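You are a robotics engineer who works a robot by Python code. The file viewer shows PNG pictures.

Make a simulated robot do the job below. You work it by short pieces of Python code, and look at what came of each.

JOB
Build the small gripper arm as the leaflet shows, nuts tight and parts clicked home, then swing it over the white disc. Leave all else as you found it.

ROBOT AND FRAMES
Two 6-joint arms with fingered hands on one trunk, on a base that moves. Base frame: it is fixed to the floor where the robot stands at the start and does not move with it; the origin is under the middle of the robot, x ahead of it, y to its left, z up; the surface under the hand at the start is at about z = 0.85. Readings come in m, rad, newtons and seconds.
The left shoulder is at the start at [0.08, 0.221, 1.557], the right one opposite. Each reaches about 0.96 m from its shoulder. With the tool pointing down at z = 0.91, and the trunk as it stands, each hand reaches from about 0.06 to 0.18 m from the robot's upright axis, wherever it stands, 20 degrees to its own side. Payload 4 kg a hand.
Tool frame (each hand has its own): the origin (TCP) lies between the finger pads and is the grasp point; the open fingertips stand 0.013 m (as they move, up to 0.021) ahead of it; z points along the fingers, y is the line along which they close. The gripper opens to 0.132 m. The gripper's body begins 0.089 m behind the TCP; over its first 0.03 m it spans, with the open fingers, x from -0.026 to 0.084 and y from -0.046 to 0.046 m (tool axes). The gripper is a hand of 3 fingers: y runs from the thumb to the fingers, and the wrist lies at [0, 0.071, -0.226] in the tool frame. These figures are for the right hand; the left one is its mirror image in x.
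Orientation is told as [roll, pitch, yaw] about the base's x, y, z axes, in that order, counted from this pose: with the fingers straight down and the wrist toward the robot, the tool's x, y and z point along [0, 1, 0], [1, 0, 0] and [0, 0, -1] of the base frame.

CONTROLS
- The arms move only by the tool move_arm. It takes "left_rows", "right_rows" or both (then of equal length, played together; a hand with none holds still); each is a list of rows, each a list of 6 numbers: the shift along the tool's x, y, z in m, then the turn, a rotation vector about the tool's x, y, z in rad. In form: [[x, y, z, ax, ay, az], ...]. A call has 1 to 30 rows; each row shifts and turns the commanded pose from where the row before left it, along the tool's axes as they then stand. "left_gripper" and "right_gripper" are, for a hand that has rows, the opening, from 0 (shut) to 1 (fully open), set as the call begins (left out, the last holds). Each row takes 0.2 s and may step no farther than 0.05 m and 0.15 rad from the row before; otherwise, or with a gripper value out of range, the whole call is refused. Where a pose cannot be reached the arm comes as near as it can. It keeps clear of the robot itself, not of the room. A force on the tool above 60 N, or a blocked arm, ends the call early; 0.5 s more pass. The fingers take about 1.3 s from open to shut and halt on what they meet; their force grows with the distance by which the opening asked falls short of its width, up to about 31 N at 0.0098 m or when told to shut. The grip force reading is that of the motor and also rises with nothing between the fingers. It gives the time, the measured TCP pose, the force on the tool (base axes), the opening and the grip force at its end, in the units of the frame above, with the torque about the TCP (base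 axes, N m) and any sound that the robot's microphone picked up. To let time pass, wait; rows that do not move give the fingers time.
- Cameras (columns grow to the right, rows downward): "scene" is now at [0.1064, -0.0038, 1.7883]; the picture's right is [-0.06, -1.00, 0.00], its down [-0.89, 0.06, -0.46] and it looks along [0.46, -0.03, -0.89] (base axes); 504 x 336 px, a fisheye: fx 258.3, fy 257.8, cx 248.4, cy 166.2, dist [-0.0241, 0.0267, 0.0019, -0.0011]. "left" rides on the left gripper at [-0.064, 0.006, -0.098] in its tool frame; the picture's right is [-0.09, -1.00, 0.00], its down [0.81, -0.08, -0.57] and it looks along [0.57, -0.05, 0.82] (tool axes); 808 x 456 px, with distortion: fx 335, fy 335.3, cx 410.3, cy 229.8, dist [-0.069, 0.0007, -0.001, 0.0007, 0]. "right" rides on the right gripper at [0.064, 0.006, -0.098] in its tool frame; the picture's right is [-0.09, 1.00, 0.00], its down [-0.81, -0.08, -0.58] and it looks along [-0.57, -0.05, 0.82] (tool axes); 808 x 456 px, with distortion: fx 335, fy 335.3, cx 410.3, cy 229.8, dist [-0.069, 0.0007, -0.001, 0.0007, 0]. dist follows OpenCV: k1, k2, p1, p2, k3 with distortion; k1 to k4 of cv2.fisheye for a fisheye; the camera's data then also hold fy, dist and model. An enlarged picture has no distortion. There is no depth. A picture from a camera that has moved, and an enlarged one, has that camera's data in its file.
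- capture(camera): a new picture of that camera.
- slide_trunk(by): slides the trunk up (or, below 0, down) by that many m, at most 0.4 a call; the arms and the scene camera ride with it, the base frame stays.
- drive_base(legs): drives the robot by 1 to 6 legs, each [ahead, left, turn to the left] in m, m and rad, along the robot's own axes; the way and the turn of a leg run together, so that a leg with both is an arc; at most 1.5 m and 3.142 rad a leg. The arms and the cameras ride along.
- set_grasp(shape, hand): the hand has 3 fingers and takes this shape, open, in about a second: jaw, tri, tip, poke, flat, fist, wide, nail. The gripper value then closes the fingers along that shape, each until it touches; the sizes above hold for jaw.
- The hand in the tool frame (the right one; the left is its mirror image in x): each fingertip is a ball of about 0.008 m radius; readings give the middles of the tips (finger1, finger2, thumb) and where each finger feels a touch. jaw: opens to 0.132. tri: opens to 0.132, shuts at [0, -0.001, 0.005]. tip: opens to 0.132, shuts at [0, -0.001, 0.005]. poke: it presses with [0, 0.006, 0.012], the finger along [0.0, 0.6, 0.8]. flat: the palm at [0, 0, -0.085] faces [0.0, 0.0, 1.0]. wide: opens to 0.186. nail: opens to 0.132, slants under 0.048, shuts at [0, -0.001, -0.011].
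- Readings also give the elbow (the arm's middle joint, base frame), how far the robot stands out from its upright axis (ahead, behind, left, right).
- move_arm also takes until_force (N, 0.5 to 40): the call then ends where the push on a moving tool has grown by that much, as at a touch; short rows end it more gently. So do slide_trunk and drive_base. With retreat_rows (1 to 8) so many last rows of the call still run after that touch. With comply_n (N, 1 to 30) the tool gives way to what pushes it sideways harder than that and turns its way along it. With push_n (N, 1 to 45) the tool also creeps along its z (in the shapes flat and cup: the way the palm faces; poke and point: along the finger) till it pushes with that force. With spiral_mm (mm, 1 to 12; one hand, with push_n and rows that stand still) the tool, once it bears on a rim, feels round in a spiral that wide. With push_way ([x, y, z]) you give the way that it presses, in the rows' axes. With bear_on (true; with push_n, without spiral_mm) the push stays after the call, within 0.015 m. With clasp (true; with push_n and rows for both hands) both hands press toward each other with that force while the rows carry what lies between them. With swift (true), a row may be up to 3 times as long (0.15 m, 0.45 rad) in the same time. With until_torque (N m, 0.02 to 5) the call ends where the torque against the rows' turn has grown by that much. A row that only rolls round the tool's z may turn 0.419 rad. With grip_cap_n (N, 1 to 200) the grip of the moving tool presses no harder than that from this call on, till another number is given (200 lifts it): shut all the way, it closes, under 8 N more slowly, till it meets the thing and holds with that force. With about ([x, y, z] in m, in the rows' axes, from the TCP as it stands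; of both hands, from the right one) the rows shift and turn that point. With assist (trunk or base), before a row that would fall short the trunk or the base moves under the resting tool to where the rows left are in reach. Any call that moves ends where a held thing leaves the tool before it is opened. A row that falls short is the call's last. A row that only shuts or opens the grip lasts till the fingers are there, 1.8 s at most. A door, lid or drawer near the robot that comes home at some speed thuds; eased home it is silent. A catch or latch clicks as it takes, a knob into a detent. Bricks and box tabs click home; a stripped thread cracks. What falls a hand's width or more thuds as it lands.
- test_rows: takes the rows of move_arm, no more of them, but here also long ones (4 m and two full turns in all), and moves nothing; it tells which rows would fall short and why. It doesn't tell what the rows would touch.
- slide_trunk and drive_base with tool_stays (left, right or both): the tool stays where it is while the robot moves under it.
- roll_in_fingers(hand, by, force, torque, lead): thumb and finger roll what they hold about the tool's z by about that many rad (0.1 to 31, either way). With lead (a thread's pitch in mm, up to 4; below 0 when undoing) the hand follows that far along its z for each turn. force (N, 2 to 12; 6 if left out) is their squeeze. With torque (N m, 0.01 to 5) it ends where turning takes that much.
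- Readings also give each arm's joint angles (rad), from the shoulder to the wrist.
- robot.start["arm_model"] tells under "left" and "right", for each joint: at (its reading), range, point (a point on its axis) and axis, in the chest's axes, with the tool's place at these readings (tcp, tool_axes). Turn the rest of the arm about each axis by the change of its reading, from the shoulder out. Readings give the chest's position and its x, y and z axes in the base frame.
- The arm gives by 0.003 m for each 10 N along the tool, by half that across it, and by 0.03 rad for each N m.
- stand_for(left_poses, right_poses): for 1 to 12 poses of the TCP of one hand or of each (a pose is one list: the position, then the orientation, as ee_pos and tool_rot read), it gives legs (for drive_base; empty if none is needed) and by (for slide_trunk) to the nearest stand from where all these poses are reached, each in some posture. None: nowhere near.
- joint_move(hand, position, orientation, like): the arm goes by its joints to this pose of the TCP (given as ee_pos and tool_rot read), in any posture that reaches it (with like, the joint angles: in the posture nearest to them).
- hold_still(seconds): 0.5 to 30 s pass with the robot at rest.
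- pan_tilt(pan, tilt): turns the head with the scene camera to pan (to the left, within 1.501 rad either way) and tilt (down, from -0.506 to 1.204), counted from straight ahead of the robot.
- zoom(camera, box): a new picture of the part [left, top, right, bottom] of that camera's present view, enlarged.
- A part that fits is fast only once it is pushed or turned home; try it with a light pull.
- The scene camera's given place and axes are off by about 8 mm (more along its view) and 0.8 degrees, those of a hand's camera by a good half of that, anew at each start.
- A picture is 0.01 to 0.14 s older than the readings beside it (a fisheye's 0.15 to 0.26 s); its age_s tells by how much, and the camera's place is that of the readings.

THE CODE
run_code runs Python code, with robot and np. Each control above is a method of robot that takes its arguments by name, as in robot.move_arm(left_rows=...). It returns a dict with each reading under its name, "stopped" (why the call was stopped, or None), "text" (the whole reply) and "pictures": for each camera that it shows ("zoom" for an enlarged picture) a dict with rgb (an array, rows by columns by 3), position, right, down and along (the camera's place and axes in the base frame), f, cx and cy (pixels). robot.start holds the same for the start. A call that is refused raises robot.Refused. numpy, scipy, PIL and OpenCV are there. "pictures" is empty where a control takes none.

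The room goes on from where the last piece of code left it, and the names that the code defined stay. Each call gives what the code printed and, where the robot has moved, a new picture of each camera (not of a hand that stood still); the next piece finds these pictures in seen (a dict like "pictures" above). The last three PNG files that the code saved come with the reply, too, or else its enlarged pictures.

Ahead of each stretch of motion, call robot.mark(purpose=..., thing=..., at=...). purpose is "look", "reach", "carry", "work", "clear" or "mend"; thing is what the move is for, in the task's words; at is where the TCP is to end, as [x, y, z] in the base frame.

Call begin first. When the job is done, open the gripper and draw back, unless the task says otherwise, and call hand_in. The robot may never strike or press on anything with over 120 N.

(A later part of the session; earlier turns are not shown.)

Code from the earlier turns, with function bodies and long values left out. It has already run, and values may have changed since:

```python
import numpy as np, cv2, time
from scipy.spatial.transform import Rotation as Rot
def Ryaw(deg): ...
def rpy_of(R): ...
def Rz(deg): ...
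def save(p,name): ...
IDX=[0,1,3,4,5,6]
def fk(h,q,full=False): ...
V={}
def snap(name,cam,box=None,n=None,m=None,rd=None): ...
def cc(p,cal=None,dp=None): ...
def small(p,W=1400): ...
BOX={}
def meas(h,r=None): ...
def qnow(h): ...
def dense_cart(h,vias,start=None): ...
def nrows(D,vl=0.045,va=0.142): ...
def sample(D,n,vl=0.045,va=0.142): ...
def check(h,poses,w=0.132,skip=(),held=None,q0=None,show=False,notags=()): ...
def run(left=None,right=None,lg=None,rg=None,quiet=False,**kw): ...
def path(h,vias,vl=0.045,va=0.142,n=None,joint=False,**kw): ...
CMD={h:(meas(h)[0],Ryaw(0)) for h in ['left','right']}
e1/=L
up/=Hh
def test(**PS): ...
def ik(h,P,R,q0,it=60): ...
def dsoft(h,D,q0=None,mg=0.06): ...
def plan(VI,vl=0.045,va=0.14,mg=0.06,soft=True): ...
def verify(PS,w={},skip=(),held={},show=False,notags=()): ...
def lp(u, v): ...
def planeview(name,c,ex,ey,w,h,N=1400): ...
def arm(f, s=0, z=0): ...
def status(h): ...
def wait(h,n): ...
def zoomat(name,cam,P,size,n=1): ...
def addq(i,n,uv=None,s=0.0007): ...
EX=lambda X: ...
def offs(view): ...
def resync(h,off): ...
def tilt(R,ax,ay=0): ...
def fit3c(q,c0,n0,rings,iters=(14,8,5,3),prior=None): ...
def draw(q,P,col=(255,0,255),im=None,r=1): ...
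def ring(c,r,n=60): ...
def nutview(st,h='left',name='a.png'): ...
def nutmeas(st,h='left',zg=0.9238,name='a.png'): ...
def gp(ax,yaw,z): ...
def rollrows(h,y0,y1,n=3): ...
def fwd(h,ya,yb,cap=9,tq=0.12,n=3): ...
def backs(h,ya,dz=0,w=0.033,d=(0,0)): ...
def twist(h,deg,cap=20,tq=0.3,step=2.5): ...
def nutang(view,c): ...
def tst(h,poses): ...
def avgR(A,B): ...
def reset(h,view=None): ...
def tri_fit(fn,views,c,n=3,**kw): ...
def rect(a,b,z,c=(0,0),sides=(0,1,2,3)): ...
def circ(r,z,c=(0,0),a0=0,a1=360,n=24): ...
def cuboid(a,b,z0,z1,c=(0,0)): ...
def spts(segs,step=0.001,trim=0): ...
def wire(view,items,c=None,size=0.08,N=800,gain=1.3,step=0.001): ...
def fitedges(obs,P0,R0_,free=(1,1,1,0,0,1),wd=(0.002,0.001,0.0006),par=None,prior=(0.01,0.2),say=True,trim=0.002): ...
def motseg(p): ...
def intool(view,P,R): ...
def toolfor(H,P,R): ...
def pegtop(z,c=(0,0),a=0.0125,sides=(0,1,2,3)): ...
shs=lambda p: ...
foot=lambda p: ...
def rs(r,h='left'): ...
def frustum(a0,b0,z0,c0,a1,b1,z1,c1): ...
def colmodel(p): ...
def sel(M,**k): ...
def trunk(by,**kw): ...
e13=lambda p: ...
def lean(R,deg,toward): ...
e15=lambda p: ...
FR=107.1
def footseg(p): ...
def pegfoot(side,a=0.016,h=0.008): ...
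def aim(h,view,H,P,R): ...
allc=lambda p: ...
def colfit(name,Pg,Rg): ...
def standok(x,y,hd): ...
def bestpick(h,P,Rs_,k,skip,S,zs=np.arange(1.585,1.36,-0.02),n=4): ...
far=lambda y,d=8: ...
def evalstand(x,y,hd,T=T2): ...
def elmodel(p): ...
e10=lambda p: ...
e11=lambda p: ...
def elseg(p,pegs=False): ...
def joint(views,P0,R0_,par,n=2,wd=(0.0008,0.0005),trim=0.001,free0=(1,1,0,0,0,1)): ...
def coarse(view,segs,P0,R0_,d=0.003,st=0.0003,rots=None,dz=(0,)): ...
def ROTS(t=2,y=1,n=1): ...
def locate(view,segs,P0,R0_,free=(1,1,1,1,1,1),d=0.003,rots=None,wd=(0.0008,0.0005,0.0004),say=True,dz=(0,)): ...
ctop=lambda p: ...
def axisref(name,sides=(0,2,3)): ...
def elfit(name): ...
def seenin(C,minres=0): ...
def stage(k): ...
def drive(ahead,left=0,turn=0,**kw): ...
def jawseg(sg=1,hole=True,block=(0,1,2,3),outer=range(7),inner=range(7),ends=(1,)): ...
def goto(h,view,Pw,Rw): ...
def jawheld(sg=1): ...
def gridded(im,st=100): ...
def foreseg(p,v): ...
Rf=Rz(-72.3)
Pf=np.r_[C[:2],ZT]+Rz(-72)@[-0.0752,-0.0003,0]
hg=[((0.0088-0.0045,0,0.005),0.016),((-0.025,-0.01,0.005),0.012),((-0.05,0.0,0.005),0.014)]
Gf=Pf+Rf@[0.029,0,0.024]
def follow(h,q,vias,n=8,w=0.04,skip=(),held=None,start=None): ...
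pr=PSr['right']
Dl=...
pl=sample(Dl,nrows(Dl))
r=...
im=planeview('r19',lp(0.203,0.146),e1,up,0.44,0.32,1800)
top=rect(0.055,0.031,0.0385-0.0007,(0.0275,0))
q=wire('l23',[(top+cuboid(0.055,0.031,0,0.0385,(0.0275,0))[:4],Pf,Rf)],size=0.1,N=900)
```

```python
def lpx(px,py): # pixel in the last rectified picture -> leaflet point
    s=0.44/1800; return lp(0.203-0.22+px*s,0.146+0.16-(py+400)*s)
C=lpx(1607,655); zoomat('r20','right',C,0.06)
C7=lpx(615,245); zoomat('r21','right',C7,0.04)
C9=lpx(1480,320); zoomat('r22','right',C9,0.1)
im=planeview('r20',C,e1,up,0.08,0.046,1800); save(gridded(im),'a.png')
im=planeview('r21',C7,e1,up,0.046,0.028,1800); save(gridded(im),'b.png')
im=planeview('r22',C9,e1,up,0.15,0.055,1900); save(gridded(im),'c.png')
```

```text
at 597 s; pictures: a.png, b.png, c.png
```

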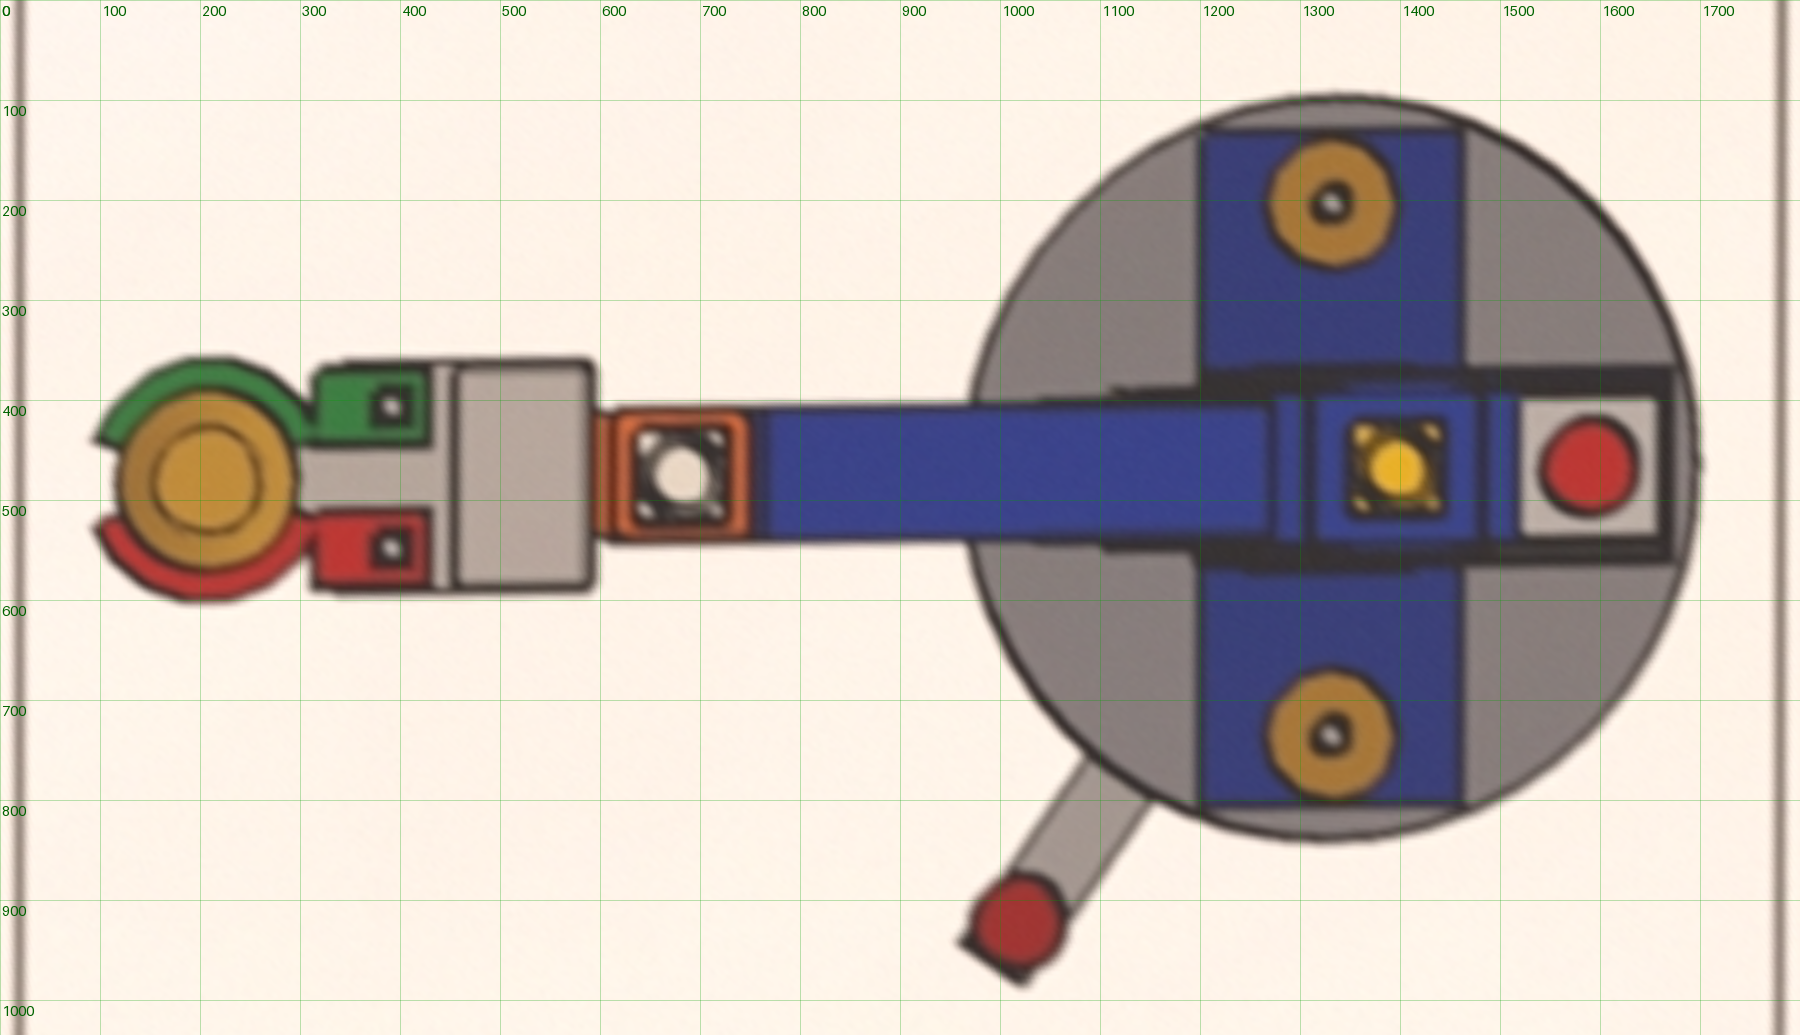

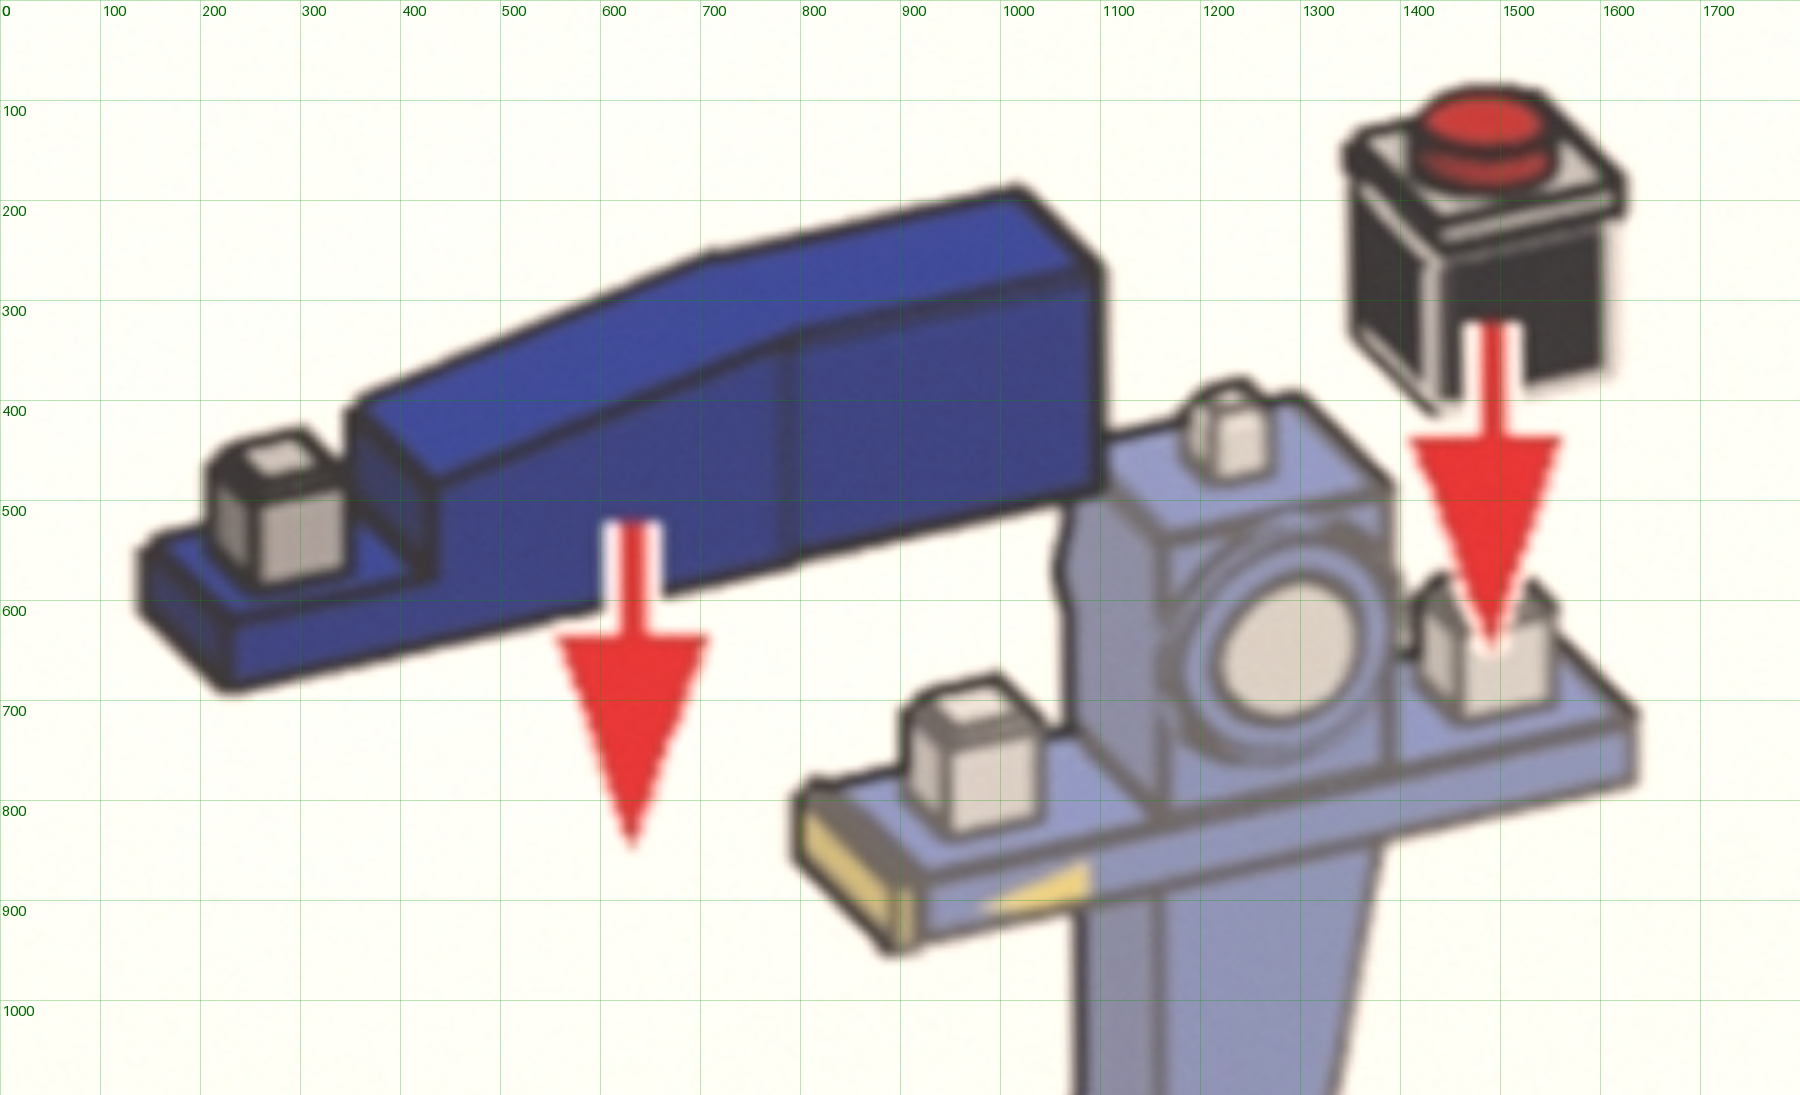

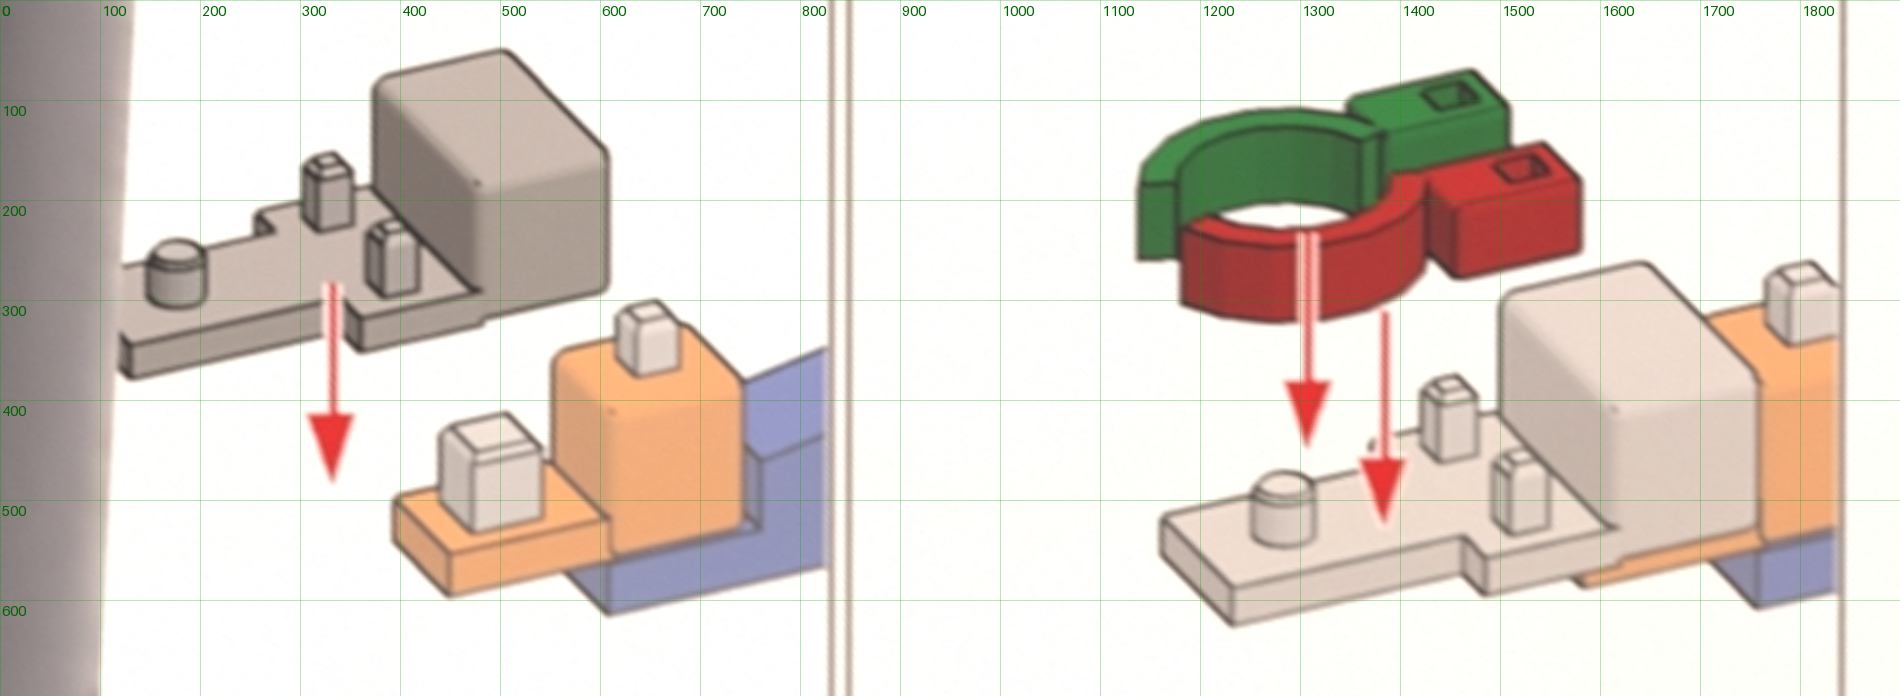

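```python
src='''
def redge(o,a,b,z0,z1,c,r,which,tr=0.003):
    """outline of the rounded edges of a block as seen from o (all in the part's axes); which: t0..t3 top, b0..b3 bottom, v0..v3 upright (v0 between sides 3 and 0)"""
    out=[];cx,cy=c;A=a/2-r;B=b/2-r;C=[(A,-B),(A,B),(-A,B),(-A,-B)];Nn=[(1,0),(0,1),(-1,0),(0,-1)]
    for w in which:
        k=int(w[1])
        if w[0]=='v':p=np.array([cx+C[k][0],cy+C[k][1],z0+r]);q=p+[0,0,z1-z0-2*r];m=np.r_[np.sign(C[k]),0]
        else:
            z=z1-r if w[0]=='t' else z0+r;p=np.array([cx+C[k][0],cy+C[k][1],z]);q=np.array([cx+C[(k+1)%4][0],cy+C[(k+1)%4][1],z]);m=np.r_[Nn[k],1 if w[0]=='t' else -1]
        d=(q-p)/np.linalg.norm(q-p);n=np.cross(d,(p+q)/2-o);n/=np.linalg.norm(n);n*=np.sign(n@m)
        out.append((p+n*r,q+n*r))
    return out
def camin(view,P,R): return R.T@(cc(view)['position']-P)
'''
open('lib15.py','w').write(src); exec(src)
def fore2(view,P,R,p):
    L1,W,H=p
    return redge(camin(view,P,R),L1,W,0,H,(L1/2,0),0.0023,['t1','t2','t3'])+[((L1+0.0002,-W/2+.004,H-0.0022),(L1+0.0002,W/2-.004,H-0.0022))]
pf2=np.array([0.055,0.0305,0.0385])
P1,R1=locate('l23',fore2('l23',Pf,Rf,pf2),Pf,Rf,free=(1,1,0,0,0,1),d=0.005,rots=ROTS(0,1.5))
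P1,R1,pf2=fitedges([('l23',lambda p:fore2('l23',P1,R1,np.r_[p,0.0385]))],P1,R1,par=pf2[:2],wd=(0.001,0.0005));pf2=np.r_[pf2,0.0385]
save(wire('l23',[(fore2('l23',P1,R1,pf2),P1,R1)],size=0.08,N=900),'a.png')
```

```text
fit [0.7082 0.0335 0.85  ] rpy [  0.     0.   -72.93] par [] rms mm 0.05
fit [0.709  0.0327 0.8515] rpy [  0.     0.   -72.71] par [54.99 31.4 ] rms mm 0.04
at 597 s; pictures: a.png
```

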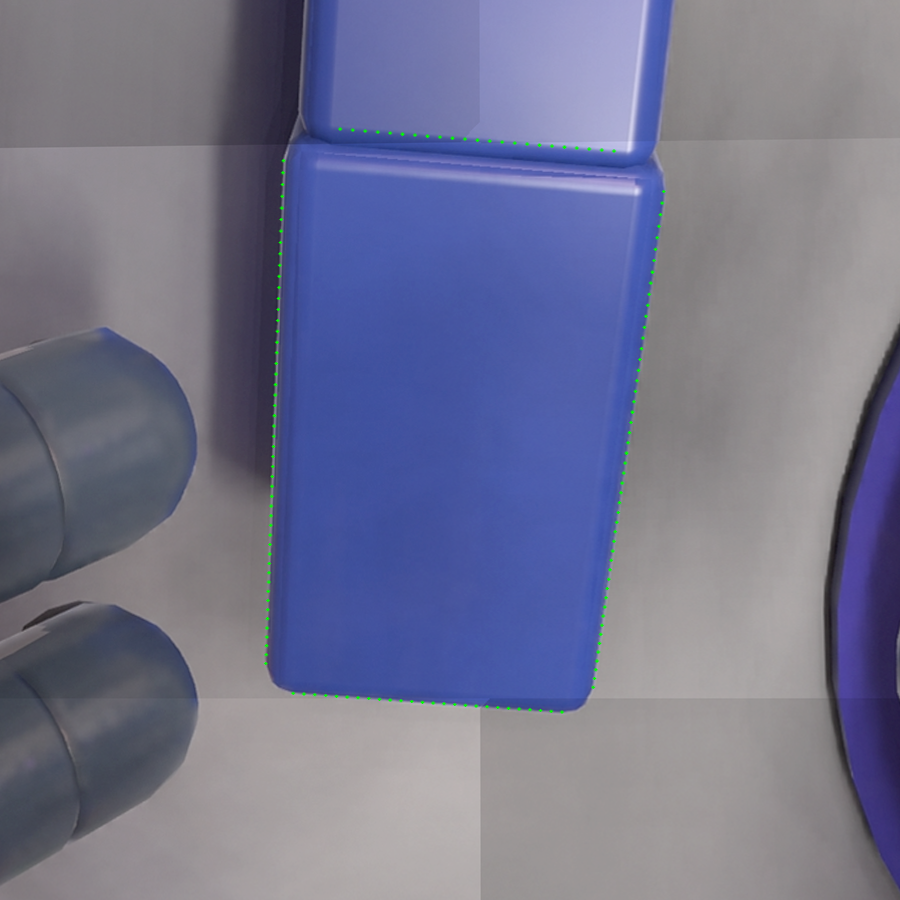

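```python
P1,R1=np.array([0.7086,0.0331,0.85]),Rz(-72.8)
Gf=P1+R1@[0.027,0,0.023]; Rg=lean(Ryaw(17.2),1.5,17.2)
Pc,Rc=goto('left','l23',Gf,Rg); print(Gf,Pc)
robot.mark(purpose='reach',thing='forearm',at=[float(v) for v in Gf])
r=trunk(-0.02); status('left')
Pn=CMD['left'][0]
PS=plan({'left':[(np.r_[Pc[:2],Pn[2]-0.009],Rc),(Pc,Rc)]},vl=0.012); verify(PS,skip=('table','forearm'))
```

```text
[0.7166 0.0073 0.873 ] [0.7218 0.0113 0.8739]
t=598.3 stopped: None {'right_touch': [[0.011, 0.008, 0.0034], [-0.0109, 0.0079, 0.0048], [-0.0005, -0.0101, 0.0028]]}
  left [0.7099 0.006  0.903 ] [ 0.06  1.43 17.65] err mm [-5.4 -2.8 -1. ] F [0.2, -0.2, 0.4] M [0.01, -0.01, -0.01] w 0.0515 grip 0.0 q [-0.36  0.55  0.74  0.44 -1.87  0.67] chest z 1.5597
  right [ 0.4554 -0.2814  0.9914] [ -0.4    0.   110.07] err mm [-4.6 -1.4  1.4] F [-0.9, 0.4, -0.7] M [0.01, 0.01, 0.01] w 0.0158 grip 31.2 q [-0.04 -0.62  2.26 -0.67 -1.42 -1.85] chest z 1.5597
left cam tcp [0.7107 0.0049 0.9027] [-0.    1.54 17.54] | read [0.7099 0.006  0.903 ] [ 0.06  1.43 17.65] | cmd [0.7153 0.0088 0.904 ] [-0.   1.5 17.7] | cam-cmd [-4.6 -3.9 -1.3] read-cmd [-5.4 -2.8 -1. ]
left 33 rows; joint margin 0.18, largest joint step 0.16 bad [] clearance (0.0039, 'can', 'tip', 16) end q [-0.34  0.74  0.33  0.41 -1.65  0.55]
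arm to arm 0.2412 [(np.float64(0.0118), np.float64(0.0257))]
every row is in reach
left
at 598 s; pictures: scene, right, left
```

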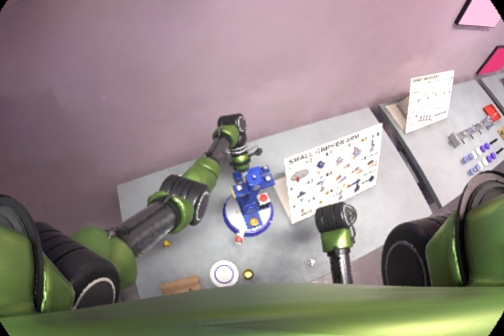

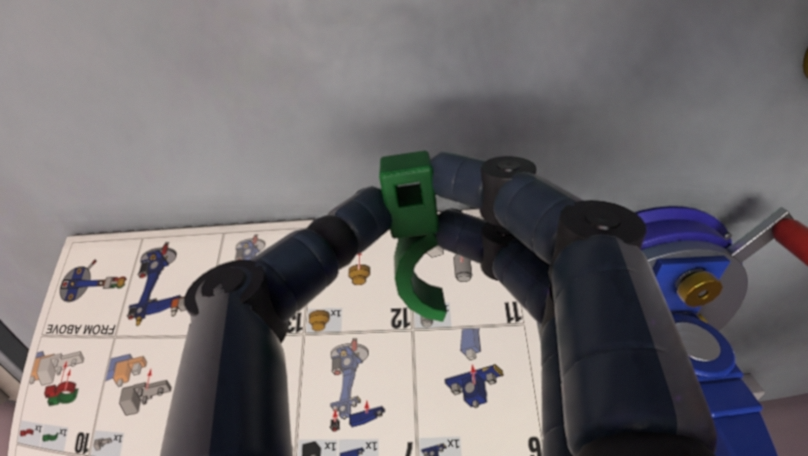

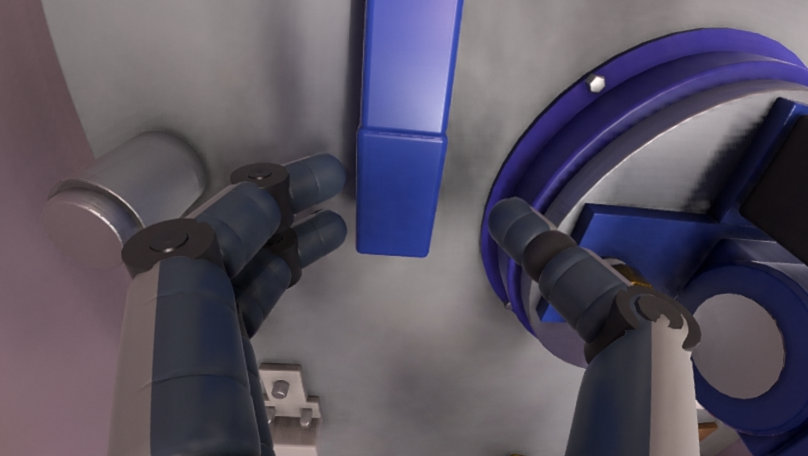

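```python
snap('l24','left',box=[250,0,570,290],n=2,m=2)
P2,R2=locate('l24',fore2('l24',P1,R1,[0.055,0.031,0.0385]),P1,R1,free=(1,1,0,0,0,1),d=0.003,rots=ROTS(0,1))
Gf=P2+R2@[0.027,0,0.024]; Pc,Rc=goto('left','l24',Gf,Rg); print(Gf,Pc)
ps=path('left',[(np.r_[Pc[:2]-[0.001,0.0004],Pn[2]-0.010],Rc),(Pc,Rc)],vl=0.012); print(len(ps),[p[0] for p in ps]); test(left=ps)
q=qnow('left'); print(fk('left',q)[0],meas('left')[0])
for P,R in ps: q,ok,m=ik('left',P,R,q); print(q[IDX].round(2),ok)
```

```text
fit [0.7097 0.0333 0.85  ] rpy [  0.     0.   -72.19] par [] rms mm 0.11
[0.718  0.0076 0.874 ] [0.7226 0.0115 0.8753]
4 [array([0.7183, 0.0099, 0.9006]), array([0.7219, 0.0112, 0.8908]), array([0.7225, 0.0115, 0.8799]), array([0.7226, 0.0115, 0.8753])]
every row is in reach
[0.7074 0.0051 0.9056] [0.7099 0.006  0.903 ]
[-0.35  0.61  0.61  0.43 -1.82  0.63] True
[-0.34  0.67  0.47  0.42 -1.74  0.59] True
[-0.34  0.76  0.33  0.41 -1.63  0.54] False
[-0.34  0.79  0.33  0.41 -1.6   0.52] False
at 598 s; pictures: scene, 976_zoom.png, 977_zoom.png, 978_zoom.png
```

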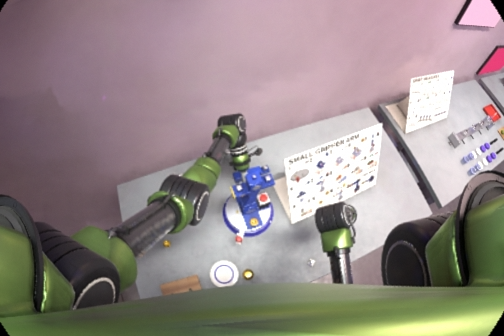

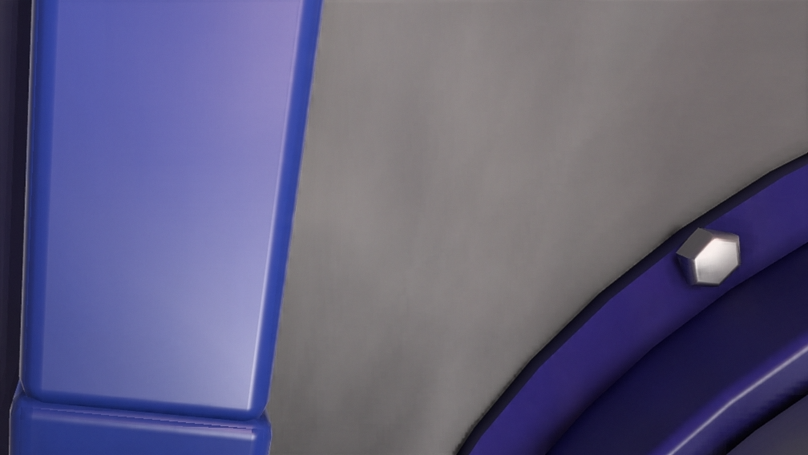

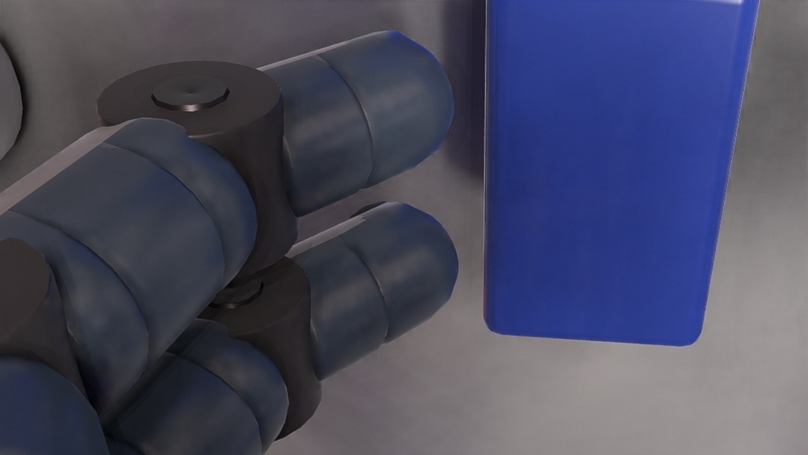

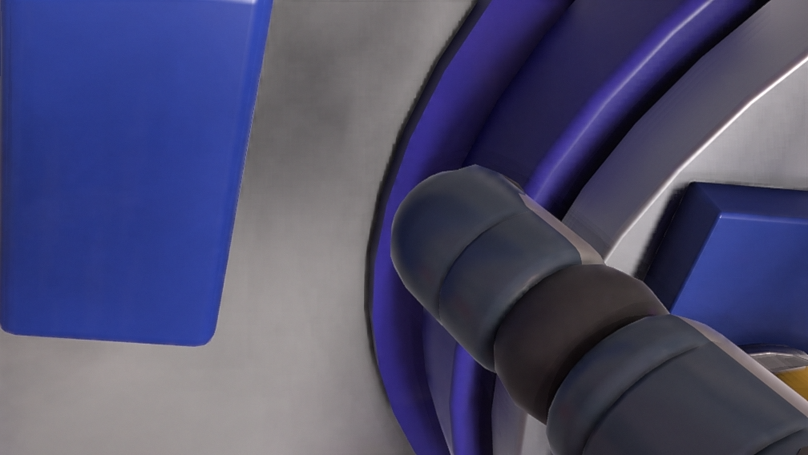

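```python
Pc=Pc+[-0.0005,0,0.002]
ps=path('left',[(np.r_[Pc[:2]-[0.001,0.0004],Pn[2]-0.010],Rc),(Pc,Rc)],vl=0.012)
r=run(left=ps,until_force=6)
snap('l25','left',box=[250,0,570,340],n=2,m=2); status('left')
P3,R3=locate('l25',fore2('l25',P2,R2,[0.055,0.031,0.0385]),P2,R2,free=(1,1,0,0,0,1),d=0.003,rots=ROTS(0,1))
print(intool('l25',P3+R3@[0.027,0,0.024],R3))
save(wire('l25',[(fore2('l25',P3,R3,[0.055,0.031,0.0385]),P3,R3)],size=0.08,N=900),'a.png')
```

```text
t=600.7 stopped: None {'right_touch': [[0.0109, 0.0072, 0.0046], [-0.0114, 0.0078, 0.0034], [-0.0004, -0.0097, 0.003]], "left joints allow a turn about the tool's z of": [0.175, -2.269]}
  left [0.718  0.0082 0.8739] [ 0.17  1.55 17.07] err mm [-4.1 -3.3 -3.4] F [-0.1, 0.1, -0.4] M [0.0, -0.03, -0.01] w 0.0515 grip 0.1 q [-0.35  0.7   0.37  0.41 -1.67  0.56] chest z 1.5597
left cam tcp [0.719  0.0092 0.8736] [ 0.02  1.5  17.03] | read [0.718  0.0082 0.8739] [ 0.17  1.55 17.07] | cmd [0.7221 0.0115 0.8773] [ 0.    1.46 17.36] | cam-cmd [-3.1 -2.3 -3.7] read-cmd [-4.1 -3.3 -3.4]
fit [0.7104 0.0333 0.85  ] rpy [  0.    0.  -72.7] par [] rms mm 0.07
(array([-0.0015, -0.001 , -0.0004]), array([[-1.    ,  0.0047,  0.0004],
       [ 0.0047,  0.9996, -0.0261],
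       [-0.0005, -0.0261, -0.9997]]))
at 601 s; pictures: scene, left, a.png
```

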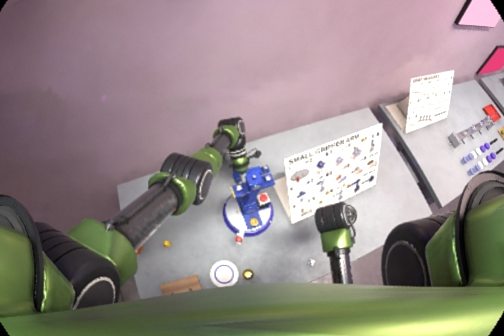

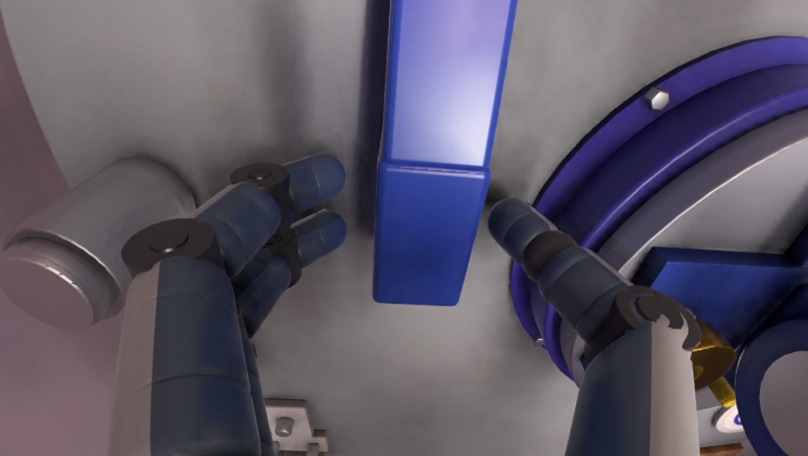

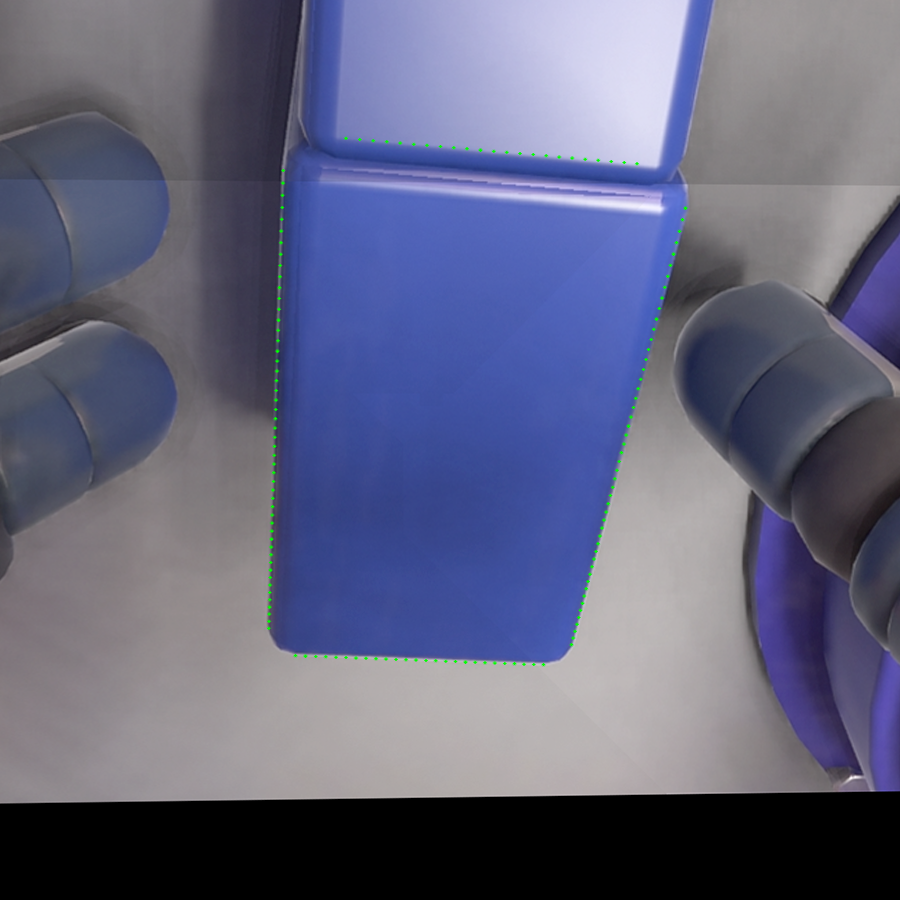

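```python
def fore3(view,P,R,W,H,wh=('t1','t2','t3')): return redge(camin(view,P,R),0.055,W,0,H,(0.0275,0),0.0023,wh)
for H in (0.036,0.038,0.040):
    for v,P_ in (('l23',P1),('l24',P2),('l25',P3)):
        P_,R_=coarse(v,fore3(v,P_,R3,0.031,H),P_,R3,d=0.003)
        a,b,c_=fitedges([(v,lambda p:fore3(v,P_,R3,p[0],H))],P_,R_,free=(1,1,0,0,0,1),par=[0.031],wd=(0.001,0.0005),say=False)
        print(H,v,(Rz(72.7)@a*1000).round(2),round(c_[0]*1000,2),Rot.from_matrix(b).as_euler('xyz',degrees=True)[2].round(2))
r=run(left=wait('left',1),lg=0)
snap('l26','left',box=[250,0,570,340],n=2,m=2); status('left')
```

```text
0.036 l23 [176.8  686.56 850.  ] 32.17 -72.91
0.036 l24 [177.08 687.52 850.  ] 32.21 -72.57
0.036 l25 [177.08 687.83 850.  ] 32.09 -72.73
0.038 l23 [178.22 686.62 850.  ] 31.88 -72.69
0.038 l24 [178.74 687.59 850.  ] 31.65 -72.54
0.038 l25 [179.29 688.13 850.  ] 31.35 -72.72
0.04 l23 [179.63 686.68 850.  ] 31.4 -72.68
0.04 l24 [180.42 687.66 850.  ] 31.08 -72.54
0.04 l25 [181.51 688.41 850.  ] 30.59 -72.7
t=602.4 stopped: None {'left_mean force': [0.05, 0.08, 0.06], 'left_touch': [[-0.0123, 0.0162, 0.0051], [0.0124, 0.0156, 0.0044], [-0.0007, -0.0164, 0.0039]], 'right_mean force': [0.05, 0.11, -0.04], 'right_touch': [[0.011, 0.0086, 0.0041], [-0.011, 0.0076, 0.0038], [-0.0008, -0.0098, 0.003]], "left joints allow a turn about the tool's z of": [0.175, -2.269]}
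  left [0.7176 0.0084 0.8735] [ 0.17  1.55 17.07] err mm [-4.5 -3.1 -3.8] F [-0.7, -0.9, -0.1] M [0.0, 0.04, -0.02] w 0.0272 grip 31.3 q [-0.35  0.7   0.37  0.41 -1.67  0.56] chest z 1.5597
left cam tcp [0.7186 0.0095 0.8733] [ 0.06  1.5  17.04] | read [0.7176 0.0084 0.8735] [ 0.17  1.55 17.07] | cmd [0.7221 0.0115 0.8773] [ 0.    1.46 17.36] | cam-cmd [-3.5 -2.  -4. ] read-cmd [-4.5 -3.1 -3.8]
at 602 s; pictures: scene, left, 990_zoom.png, 991_zoom.png, 992_zoom.png
```

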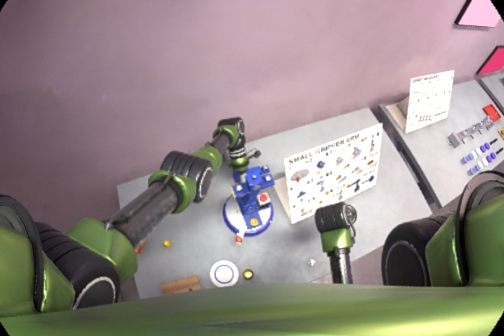

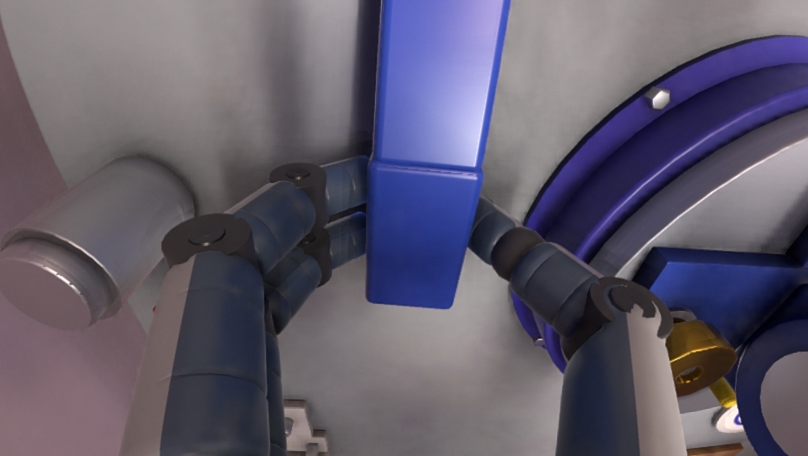

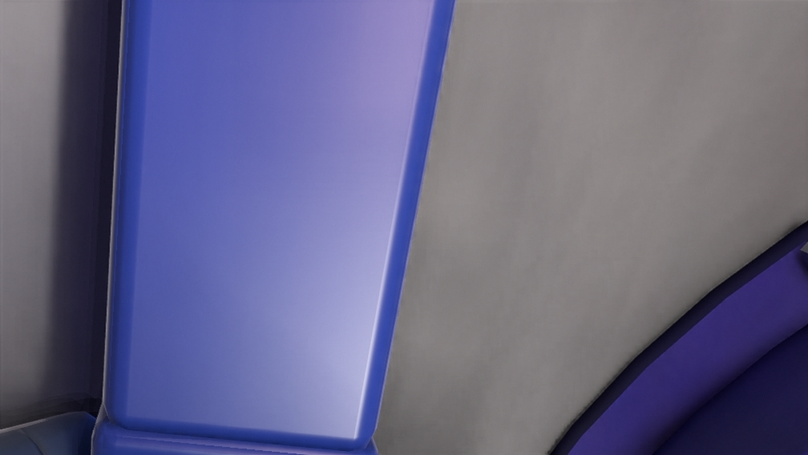

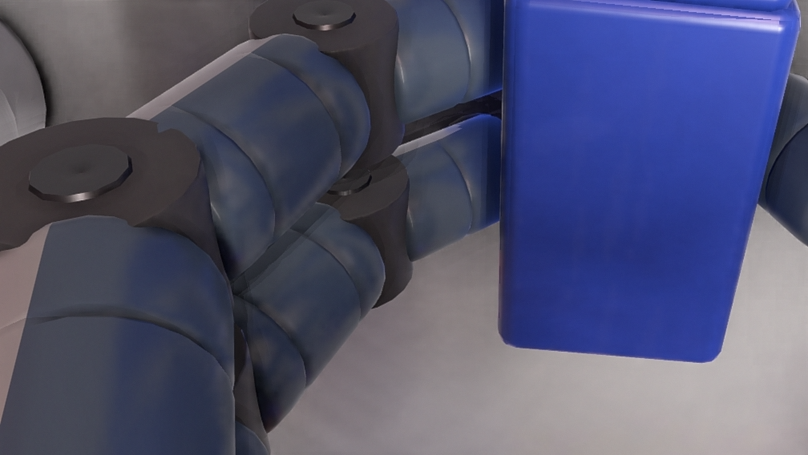

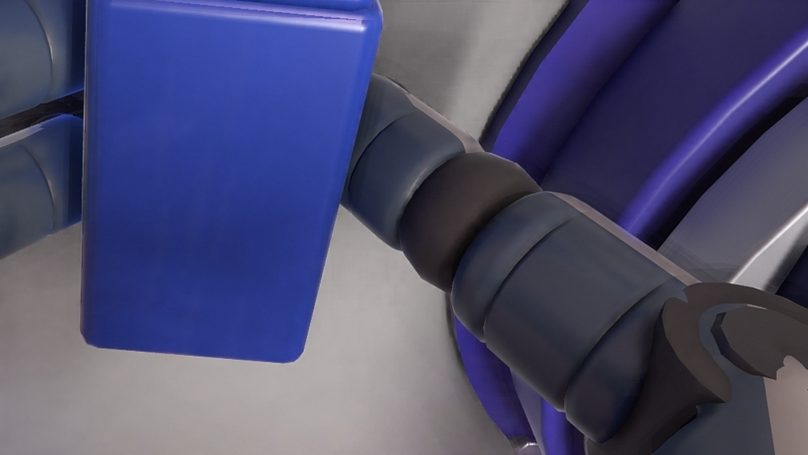

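```python
WF,HF=0.0321,0.036
def fore4(view,P,R): return fore3(view,P,R,WF,HF)
P4,R4=locate('l25',fore4('l25',P3,R3),P3+R3@[-0.0025,0,0],R3,free=(1,1,0,0,0,1),d=0.002)
P4b,R4b,_=fitedges([('l25',fore4('l25',P4,R4))],P4,R4,free=(1,1,1,1,1,1),wd=(0.0006,0.0004))
P5,R5=locate('l26',fore4('l26',P4,R4),P4,R4,d=0.003,rots=ROTS(2,1))
HFo=intool('l26',P5,R5); print(HFo[0],Rot.from_matrix(HFo[1]@np.diag([-1,1,-1])).as_rotvec(degrees=True))
save(wire('l26',[(fore4('l26',P5,R5),P5,R5)],size=0.08,N=900),'a.png')
BOX.pop('forearm',None)
hf=[((x,0,0.006),0.024) for x in np.arange(0.012,-0.12,-0.02)]
SB=0.0155
Tf=arm(0.0288-SB,0,1.113); Pt,Rt=toolfor(HFo,Tf+[0,0,0.026],Rz(FR)); print(Pt,np.degrees(rpy_of(Rt)))
Pc,Rc=CMD['left']
VI={'left':[(Pc+[0,0.003,0.05],Rc),([0.69,0.10,0.98],Ryaw(0)),([0.66,0.19,1.05],Ryaw(-45)),([0.62,0.2,1.14],Ryaw(-100)),([0.56,0.12,1.19],Ryaw(-150)),(Pt+[-0.004,0.014,0.016],Rt),(Pt,Rt)]}
D=dense_cart('left',VI['left']); k0=25
q_=qnow('left'); D=D[:k0:3]+dsoft('left',D[k0:],q0=ik('left',*D[k0],q_)[0])
ps=sample(D,nrows(D)); verify({'left':ps},held={'left':hf},skip=('table',),show=True)
```

```text
fit [0.7094 0.0355 0.85  ] rpy [  0.     0.   -72.73] par [] rms mm 0.04
fit [0.7092 0.0353 0.8494] rpy [ -0.21  -1.12 -72.57] par [] rms mm 0.02
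fit [0.7099 0.0355 0.8505] rpy [ -2.85  -1.04 -72.55] par [] rms mm 0.02
[ 0.0274 -0.0001  0.0228] [ 1.3463 -1.1165 -0.3687]
[0.5598 0.0259 1.1613] [   1.121    -1.3426 -163.2819]
0 [0.7221 0.0117 0.886 ] [ 0.  1. 17.] [-0.34  0.7   0.41  0.41 -1.71  0.57] True 0.3 (0.0274, 'can', 'finger')
1 [0.7221 0.0129 0.912 ] [ 0.  1. 17.] [-0.34  0.59  0.68  0.43 -1.87  0.64] True 0.14 (0.0392, 'can', 'tip')
2 [0.7166 0.0303 0.9461] [ 0.  1. 15.] [-0.32  0.5   0.95  0.42 -2.04  0.65] True -0.04 (0.0428, 'stand', 'held')
3 [0.7025 0.067  0.9645] [0. 0. 8.] [-0.28  0.41  1.15  0.33 -2.2   0.52] True -0.19 (0.0515, 'wall', 'wrist')
4 [0.7132 0.0878 0.9714] [-2. -5.  3.] [-0.25  0.35  1.27  0.23 -2.19  0.37] True -0.19 (0.0569, 'wall', 'wrist')
5 [0.7256 0.103  0.9807] [ -2. -10.  -3.] [-0.23  0.32  1.35  0.13 -2.18  0.21] True -0.18 (0.0601, 'wall', 'wrist')
6 [0.7352 0.1188 0.9899] [ -0. -14. -10.] [-0.21  0.3   1.41  0.03 -2.17  0.04] True -0.17 (0.0629, 'wall', 'wrist')
7 [0.741  0.1351 0.9987] [  2. -16. -18.] [-0.2   0.28  1.46 -0.09 -2.16 -0.14] True -0.16 (0.0659, 'wall', 'wrist')
8 [0.7435 0.1511 1.0074] [  5. -16. -26.] [-0.19  0.27  1.51 -0.2  -2.15 -0.31] True -0.15 (0.0694, 'wall', 'wrist')
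9 [0.7427 0.1661 1.0165] [  7. -16. -34.] [-0.18  0.25  1.56 -0.31 -2.14 -0.49] True -0.14 (0.0739, 'wall', 'wrist')
10 [0.7388 0.1794 1.0264] [ 10. -14. -42.] [-0.17  0.23  1.61 -0.42 -2.14 -0.66] True -0.13 (0.0754, 'wall', 'held')
11 [0.7325 0.1897 1.0374] [ 11. -11. -50.] [-0.18  0.22  1.66 -0.52 -2.12 -0.83] True -0.12 (0.0778, 'wall', 'held')
12 [0.7243 0.1957 1.0502] [ 12.  -8. -57.] [-0.19  0.2   1.72 -0.61 -2.11 -0.99] True -0.11 (0.0834, 'wall', 'held')
13 [0.7144 0.2    1.0649] [ 12.  -5. -64.] [-0.2   0.18  1.78 -0.69 -2.1  -1.16] True -0.09 (0.0914, 'wall', 'held')
14 [0.7024 0.2035 1.0809] [ 11.  -3. -72.] [-0.21  0.15  1.85 -0.76 -2.09 -1.33] True -0.08 (0.1018, 'wall', 'held')
15 [0.6886 0.2058 1.0978] [  9.  -0. -79.] [-0.23  0.13  1.93 -0.81 -2.07 -1.5 ] True -0.07 (0.1145, 'wall', 'held')
16 [0.6732 0.2065 1.1143] [  8.   1. -87.] [-0.24  0.11  2.01 -0.84 -2.06 -1.66] True -0.05 (0.1295, 'wall', 'held')
17 [0.6566 0.2058 1.1292] [  5.   2. -94.] [-0.25  0.08  2.09 -0.85 -2.04 -1.82] True -0.04 (0.1382, 'm_elp', 'finger')
18 [0.6391 0.204  1.1415] [   3.    2. -102.] [-0.26  0.05  2.17 -0.84 -2.03 -1.96] True -0.02 (0.1364, 'm_elp', 'finger')
19 [0.6217 0.1997 1.1522] [   2.    1. -109.] [-0.28  0.02  2.24 -0.81 -2.01 -2.09] True -0.01 (0.1353, 'm_elp', 'finger')
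20 [0.606  0.191  1.1629] [   1.    1. -117.] [-0.3  -0.01  2.32 -0.78 -2.   -2.19] True 0.01 (0.1278, 'm_elp', 'tip')
21 [0.5923 0.179  1.173 ] [   1.    1. -125.] [-0.35 -0.03  2.38 -0.75 -1.99 -2.28] True 0.02 (0.1183, 'm_elp', 'tip')
22 [0.5805 0.1638 1.1815] [   1.    1. -133.] [-0.4  -0.05  2.43 -0.72 -1.97 -2.36] True 0.03 (0.1068, 'm_elp', 'held')
23 [0.5706 0.1454 1.1877] [   0.    1. -141.] [-0.46 -0.06  2.47 -0.69 -1.96 -2.42] True 0.05 (0.0926, 'm_elp', 'held')
24 [0.5619 0.124  1.1902] [   0.    0. -149.] [-0.52 -0.07  2.49 -0.65 -1.95 -2.47] True 0.06 (0.0769, 'm_elp', 'held')
25 [0.5577 0.0924 1.1878] [   0.   -0. -156.] [-0.6  -0.06  2.47 -0.61 -1.93 -2.49] True 0.08 (0.0522, 'm_elp2', 'held')
26 [0.5559 0.0522 1.181 ] [   1.   -1. -163.] [-0.69 -0.03  2.42 -0.58 -1.91 -2.47] True 0.1 (0.0229, 'm_elp2', 'held')
27 [0.5579 0.0309 1.1681] [   1.   -1. -163.] [-0.74 -0.02  2.36 -0.58 -1.88 -2.42] True 0.13 (0.0043, 'm_el', 'held')
28 [0.5598 0.0259 1.1613] [   1.   -1. -163.] [-0.75 -0.02  2.33 -0.58 -1.86 -2.4 ] True 0.15 (-0.001, 'm_el', 'held')
left 29 rows; joint margin -0.19, largest joint step 0.27 bad [2, 3, 4, 5, 6, 7, 8, 9, 10, 11, 12, 13, 14, 15, 16, 17, 18, 19] clearance (-0.001, 'm_el', 'held', 28) end q [-0.75 -0.02  2.33 -0.58 -1.86 -2.4 ]
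arm to arm 0.1638 [(np.float64(0.0434), np.float64(0.1371))]
left hand would fall short: row 3, 4, 5, 6, 7, 8, 9, 10, 11, 12, 13, 14, 15, 16, 17, 18, 19, 20, 21, 25, 26, 27, 28, 29 (row 3: joint 5 at its end (1 is at the shoulder); short by 0.013 m and 0.017 rad; another posture of the arm reaches the last pose; with assist the robot looks for a place from which the rows are in reach)
at 602 s; pictures: scene, a.png
```

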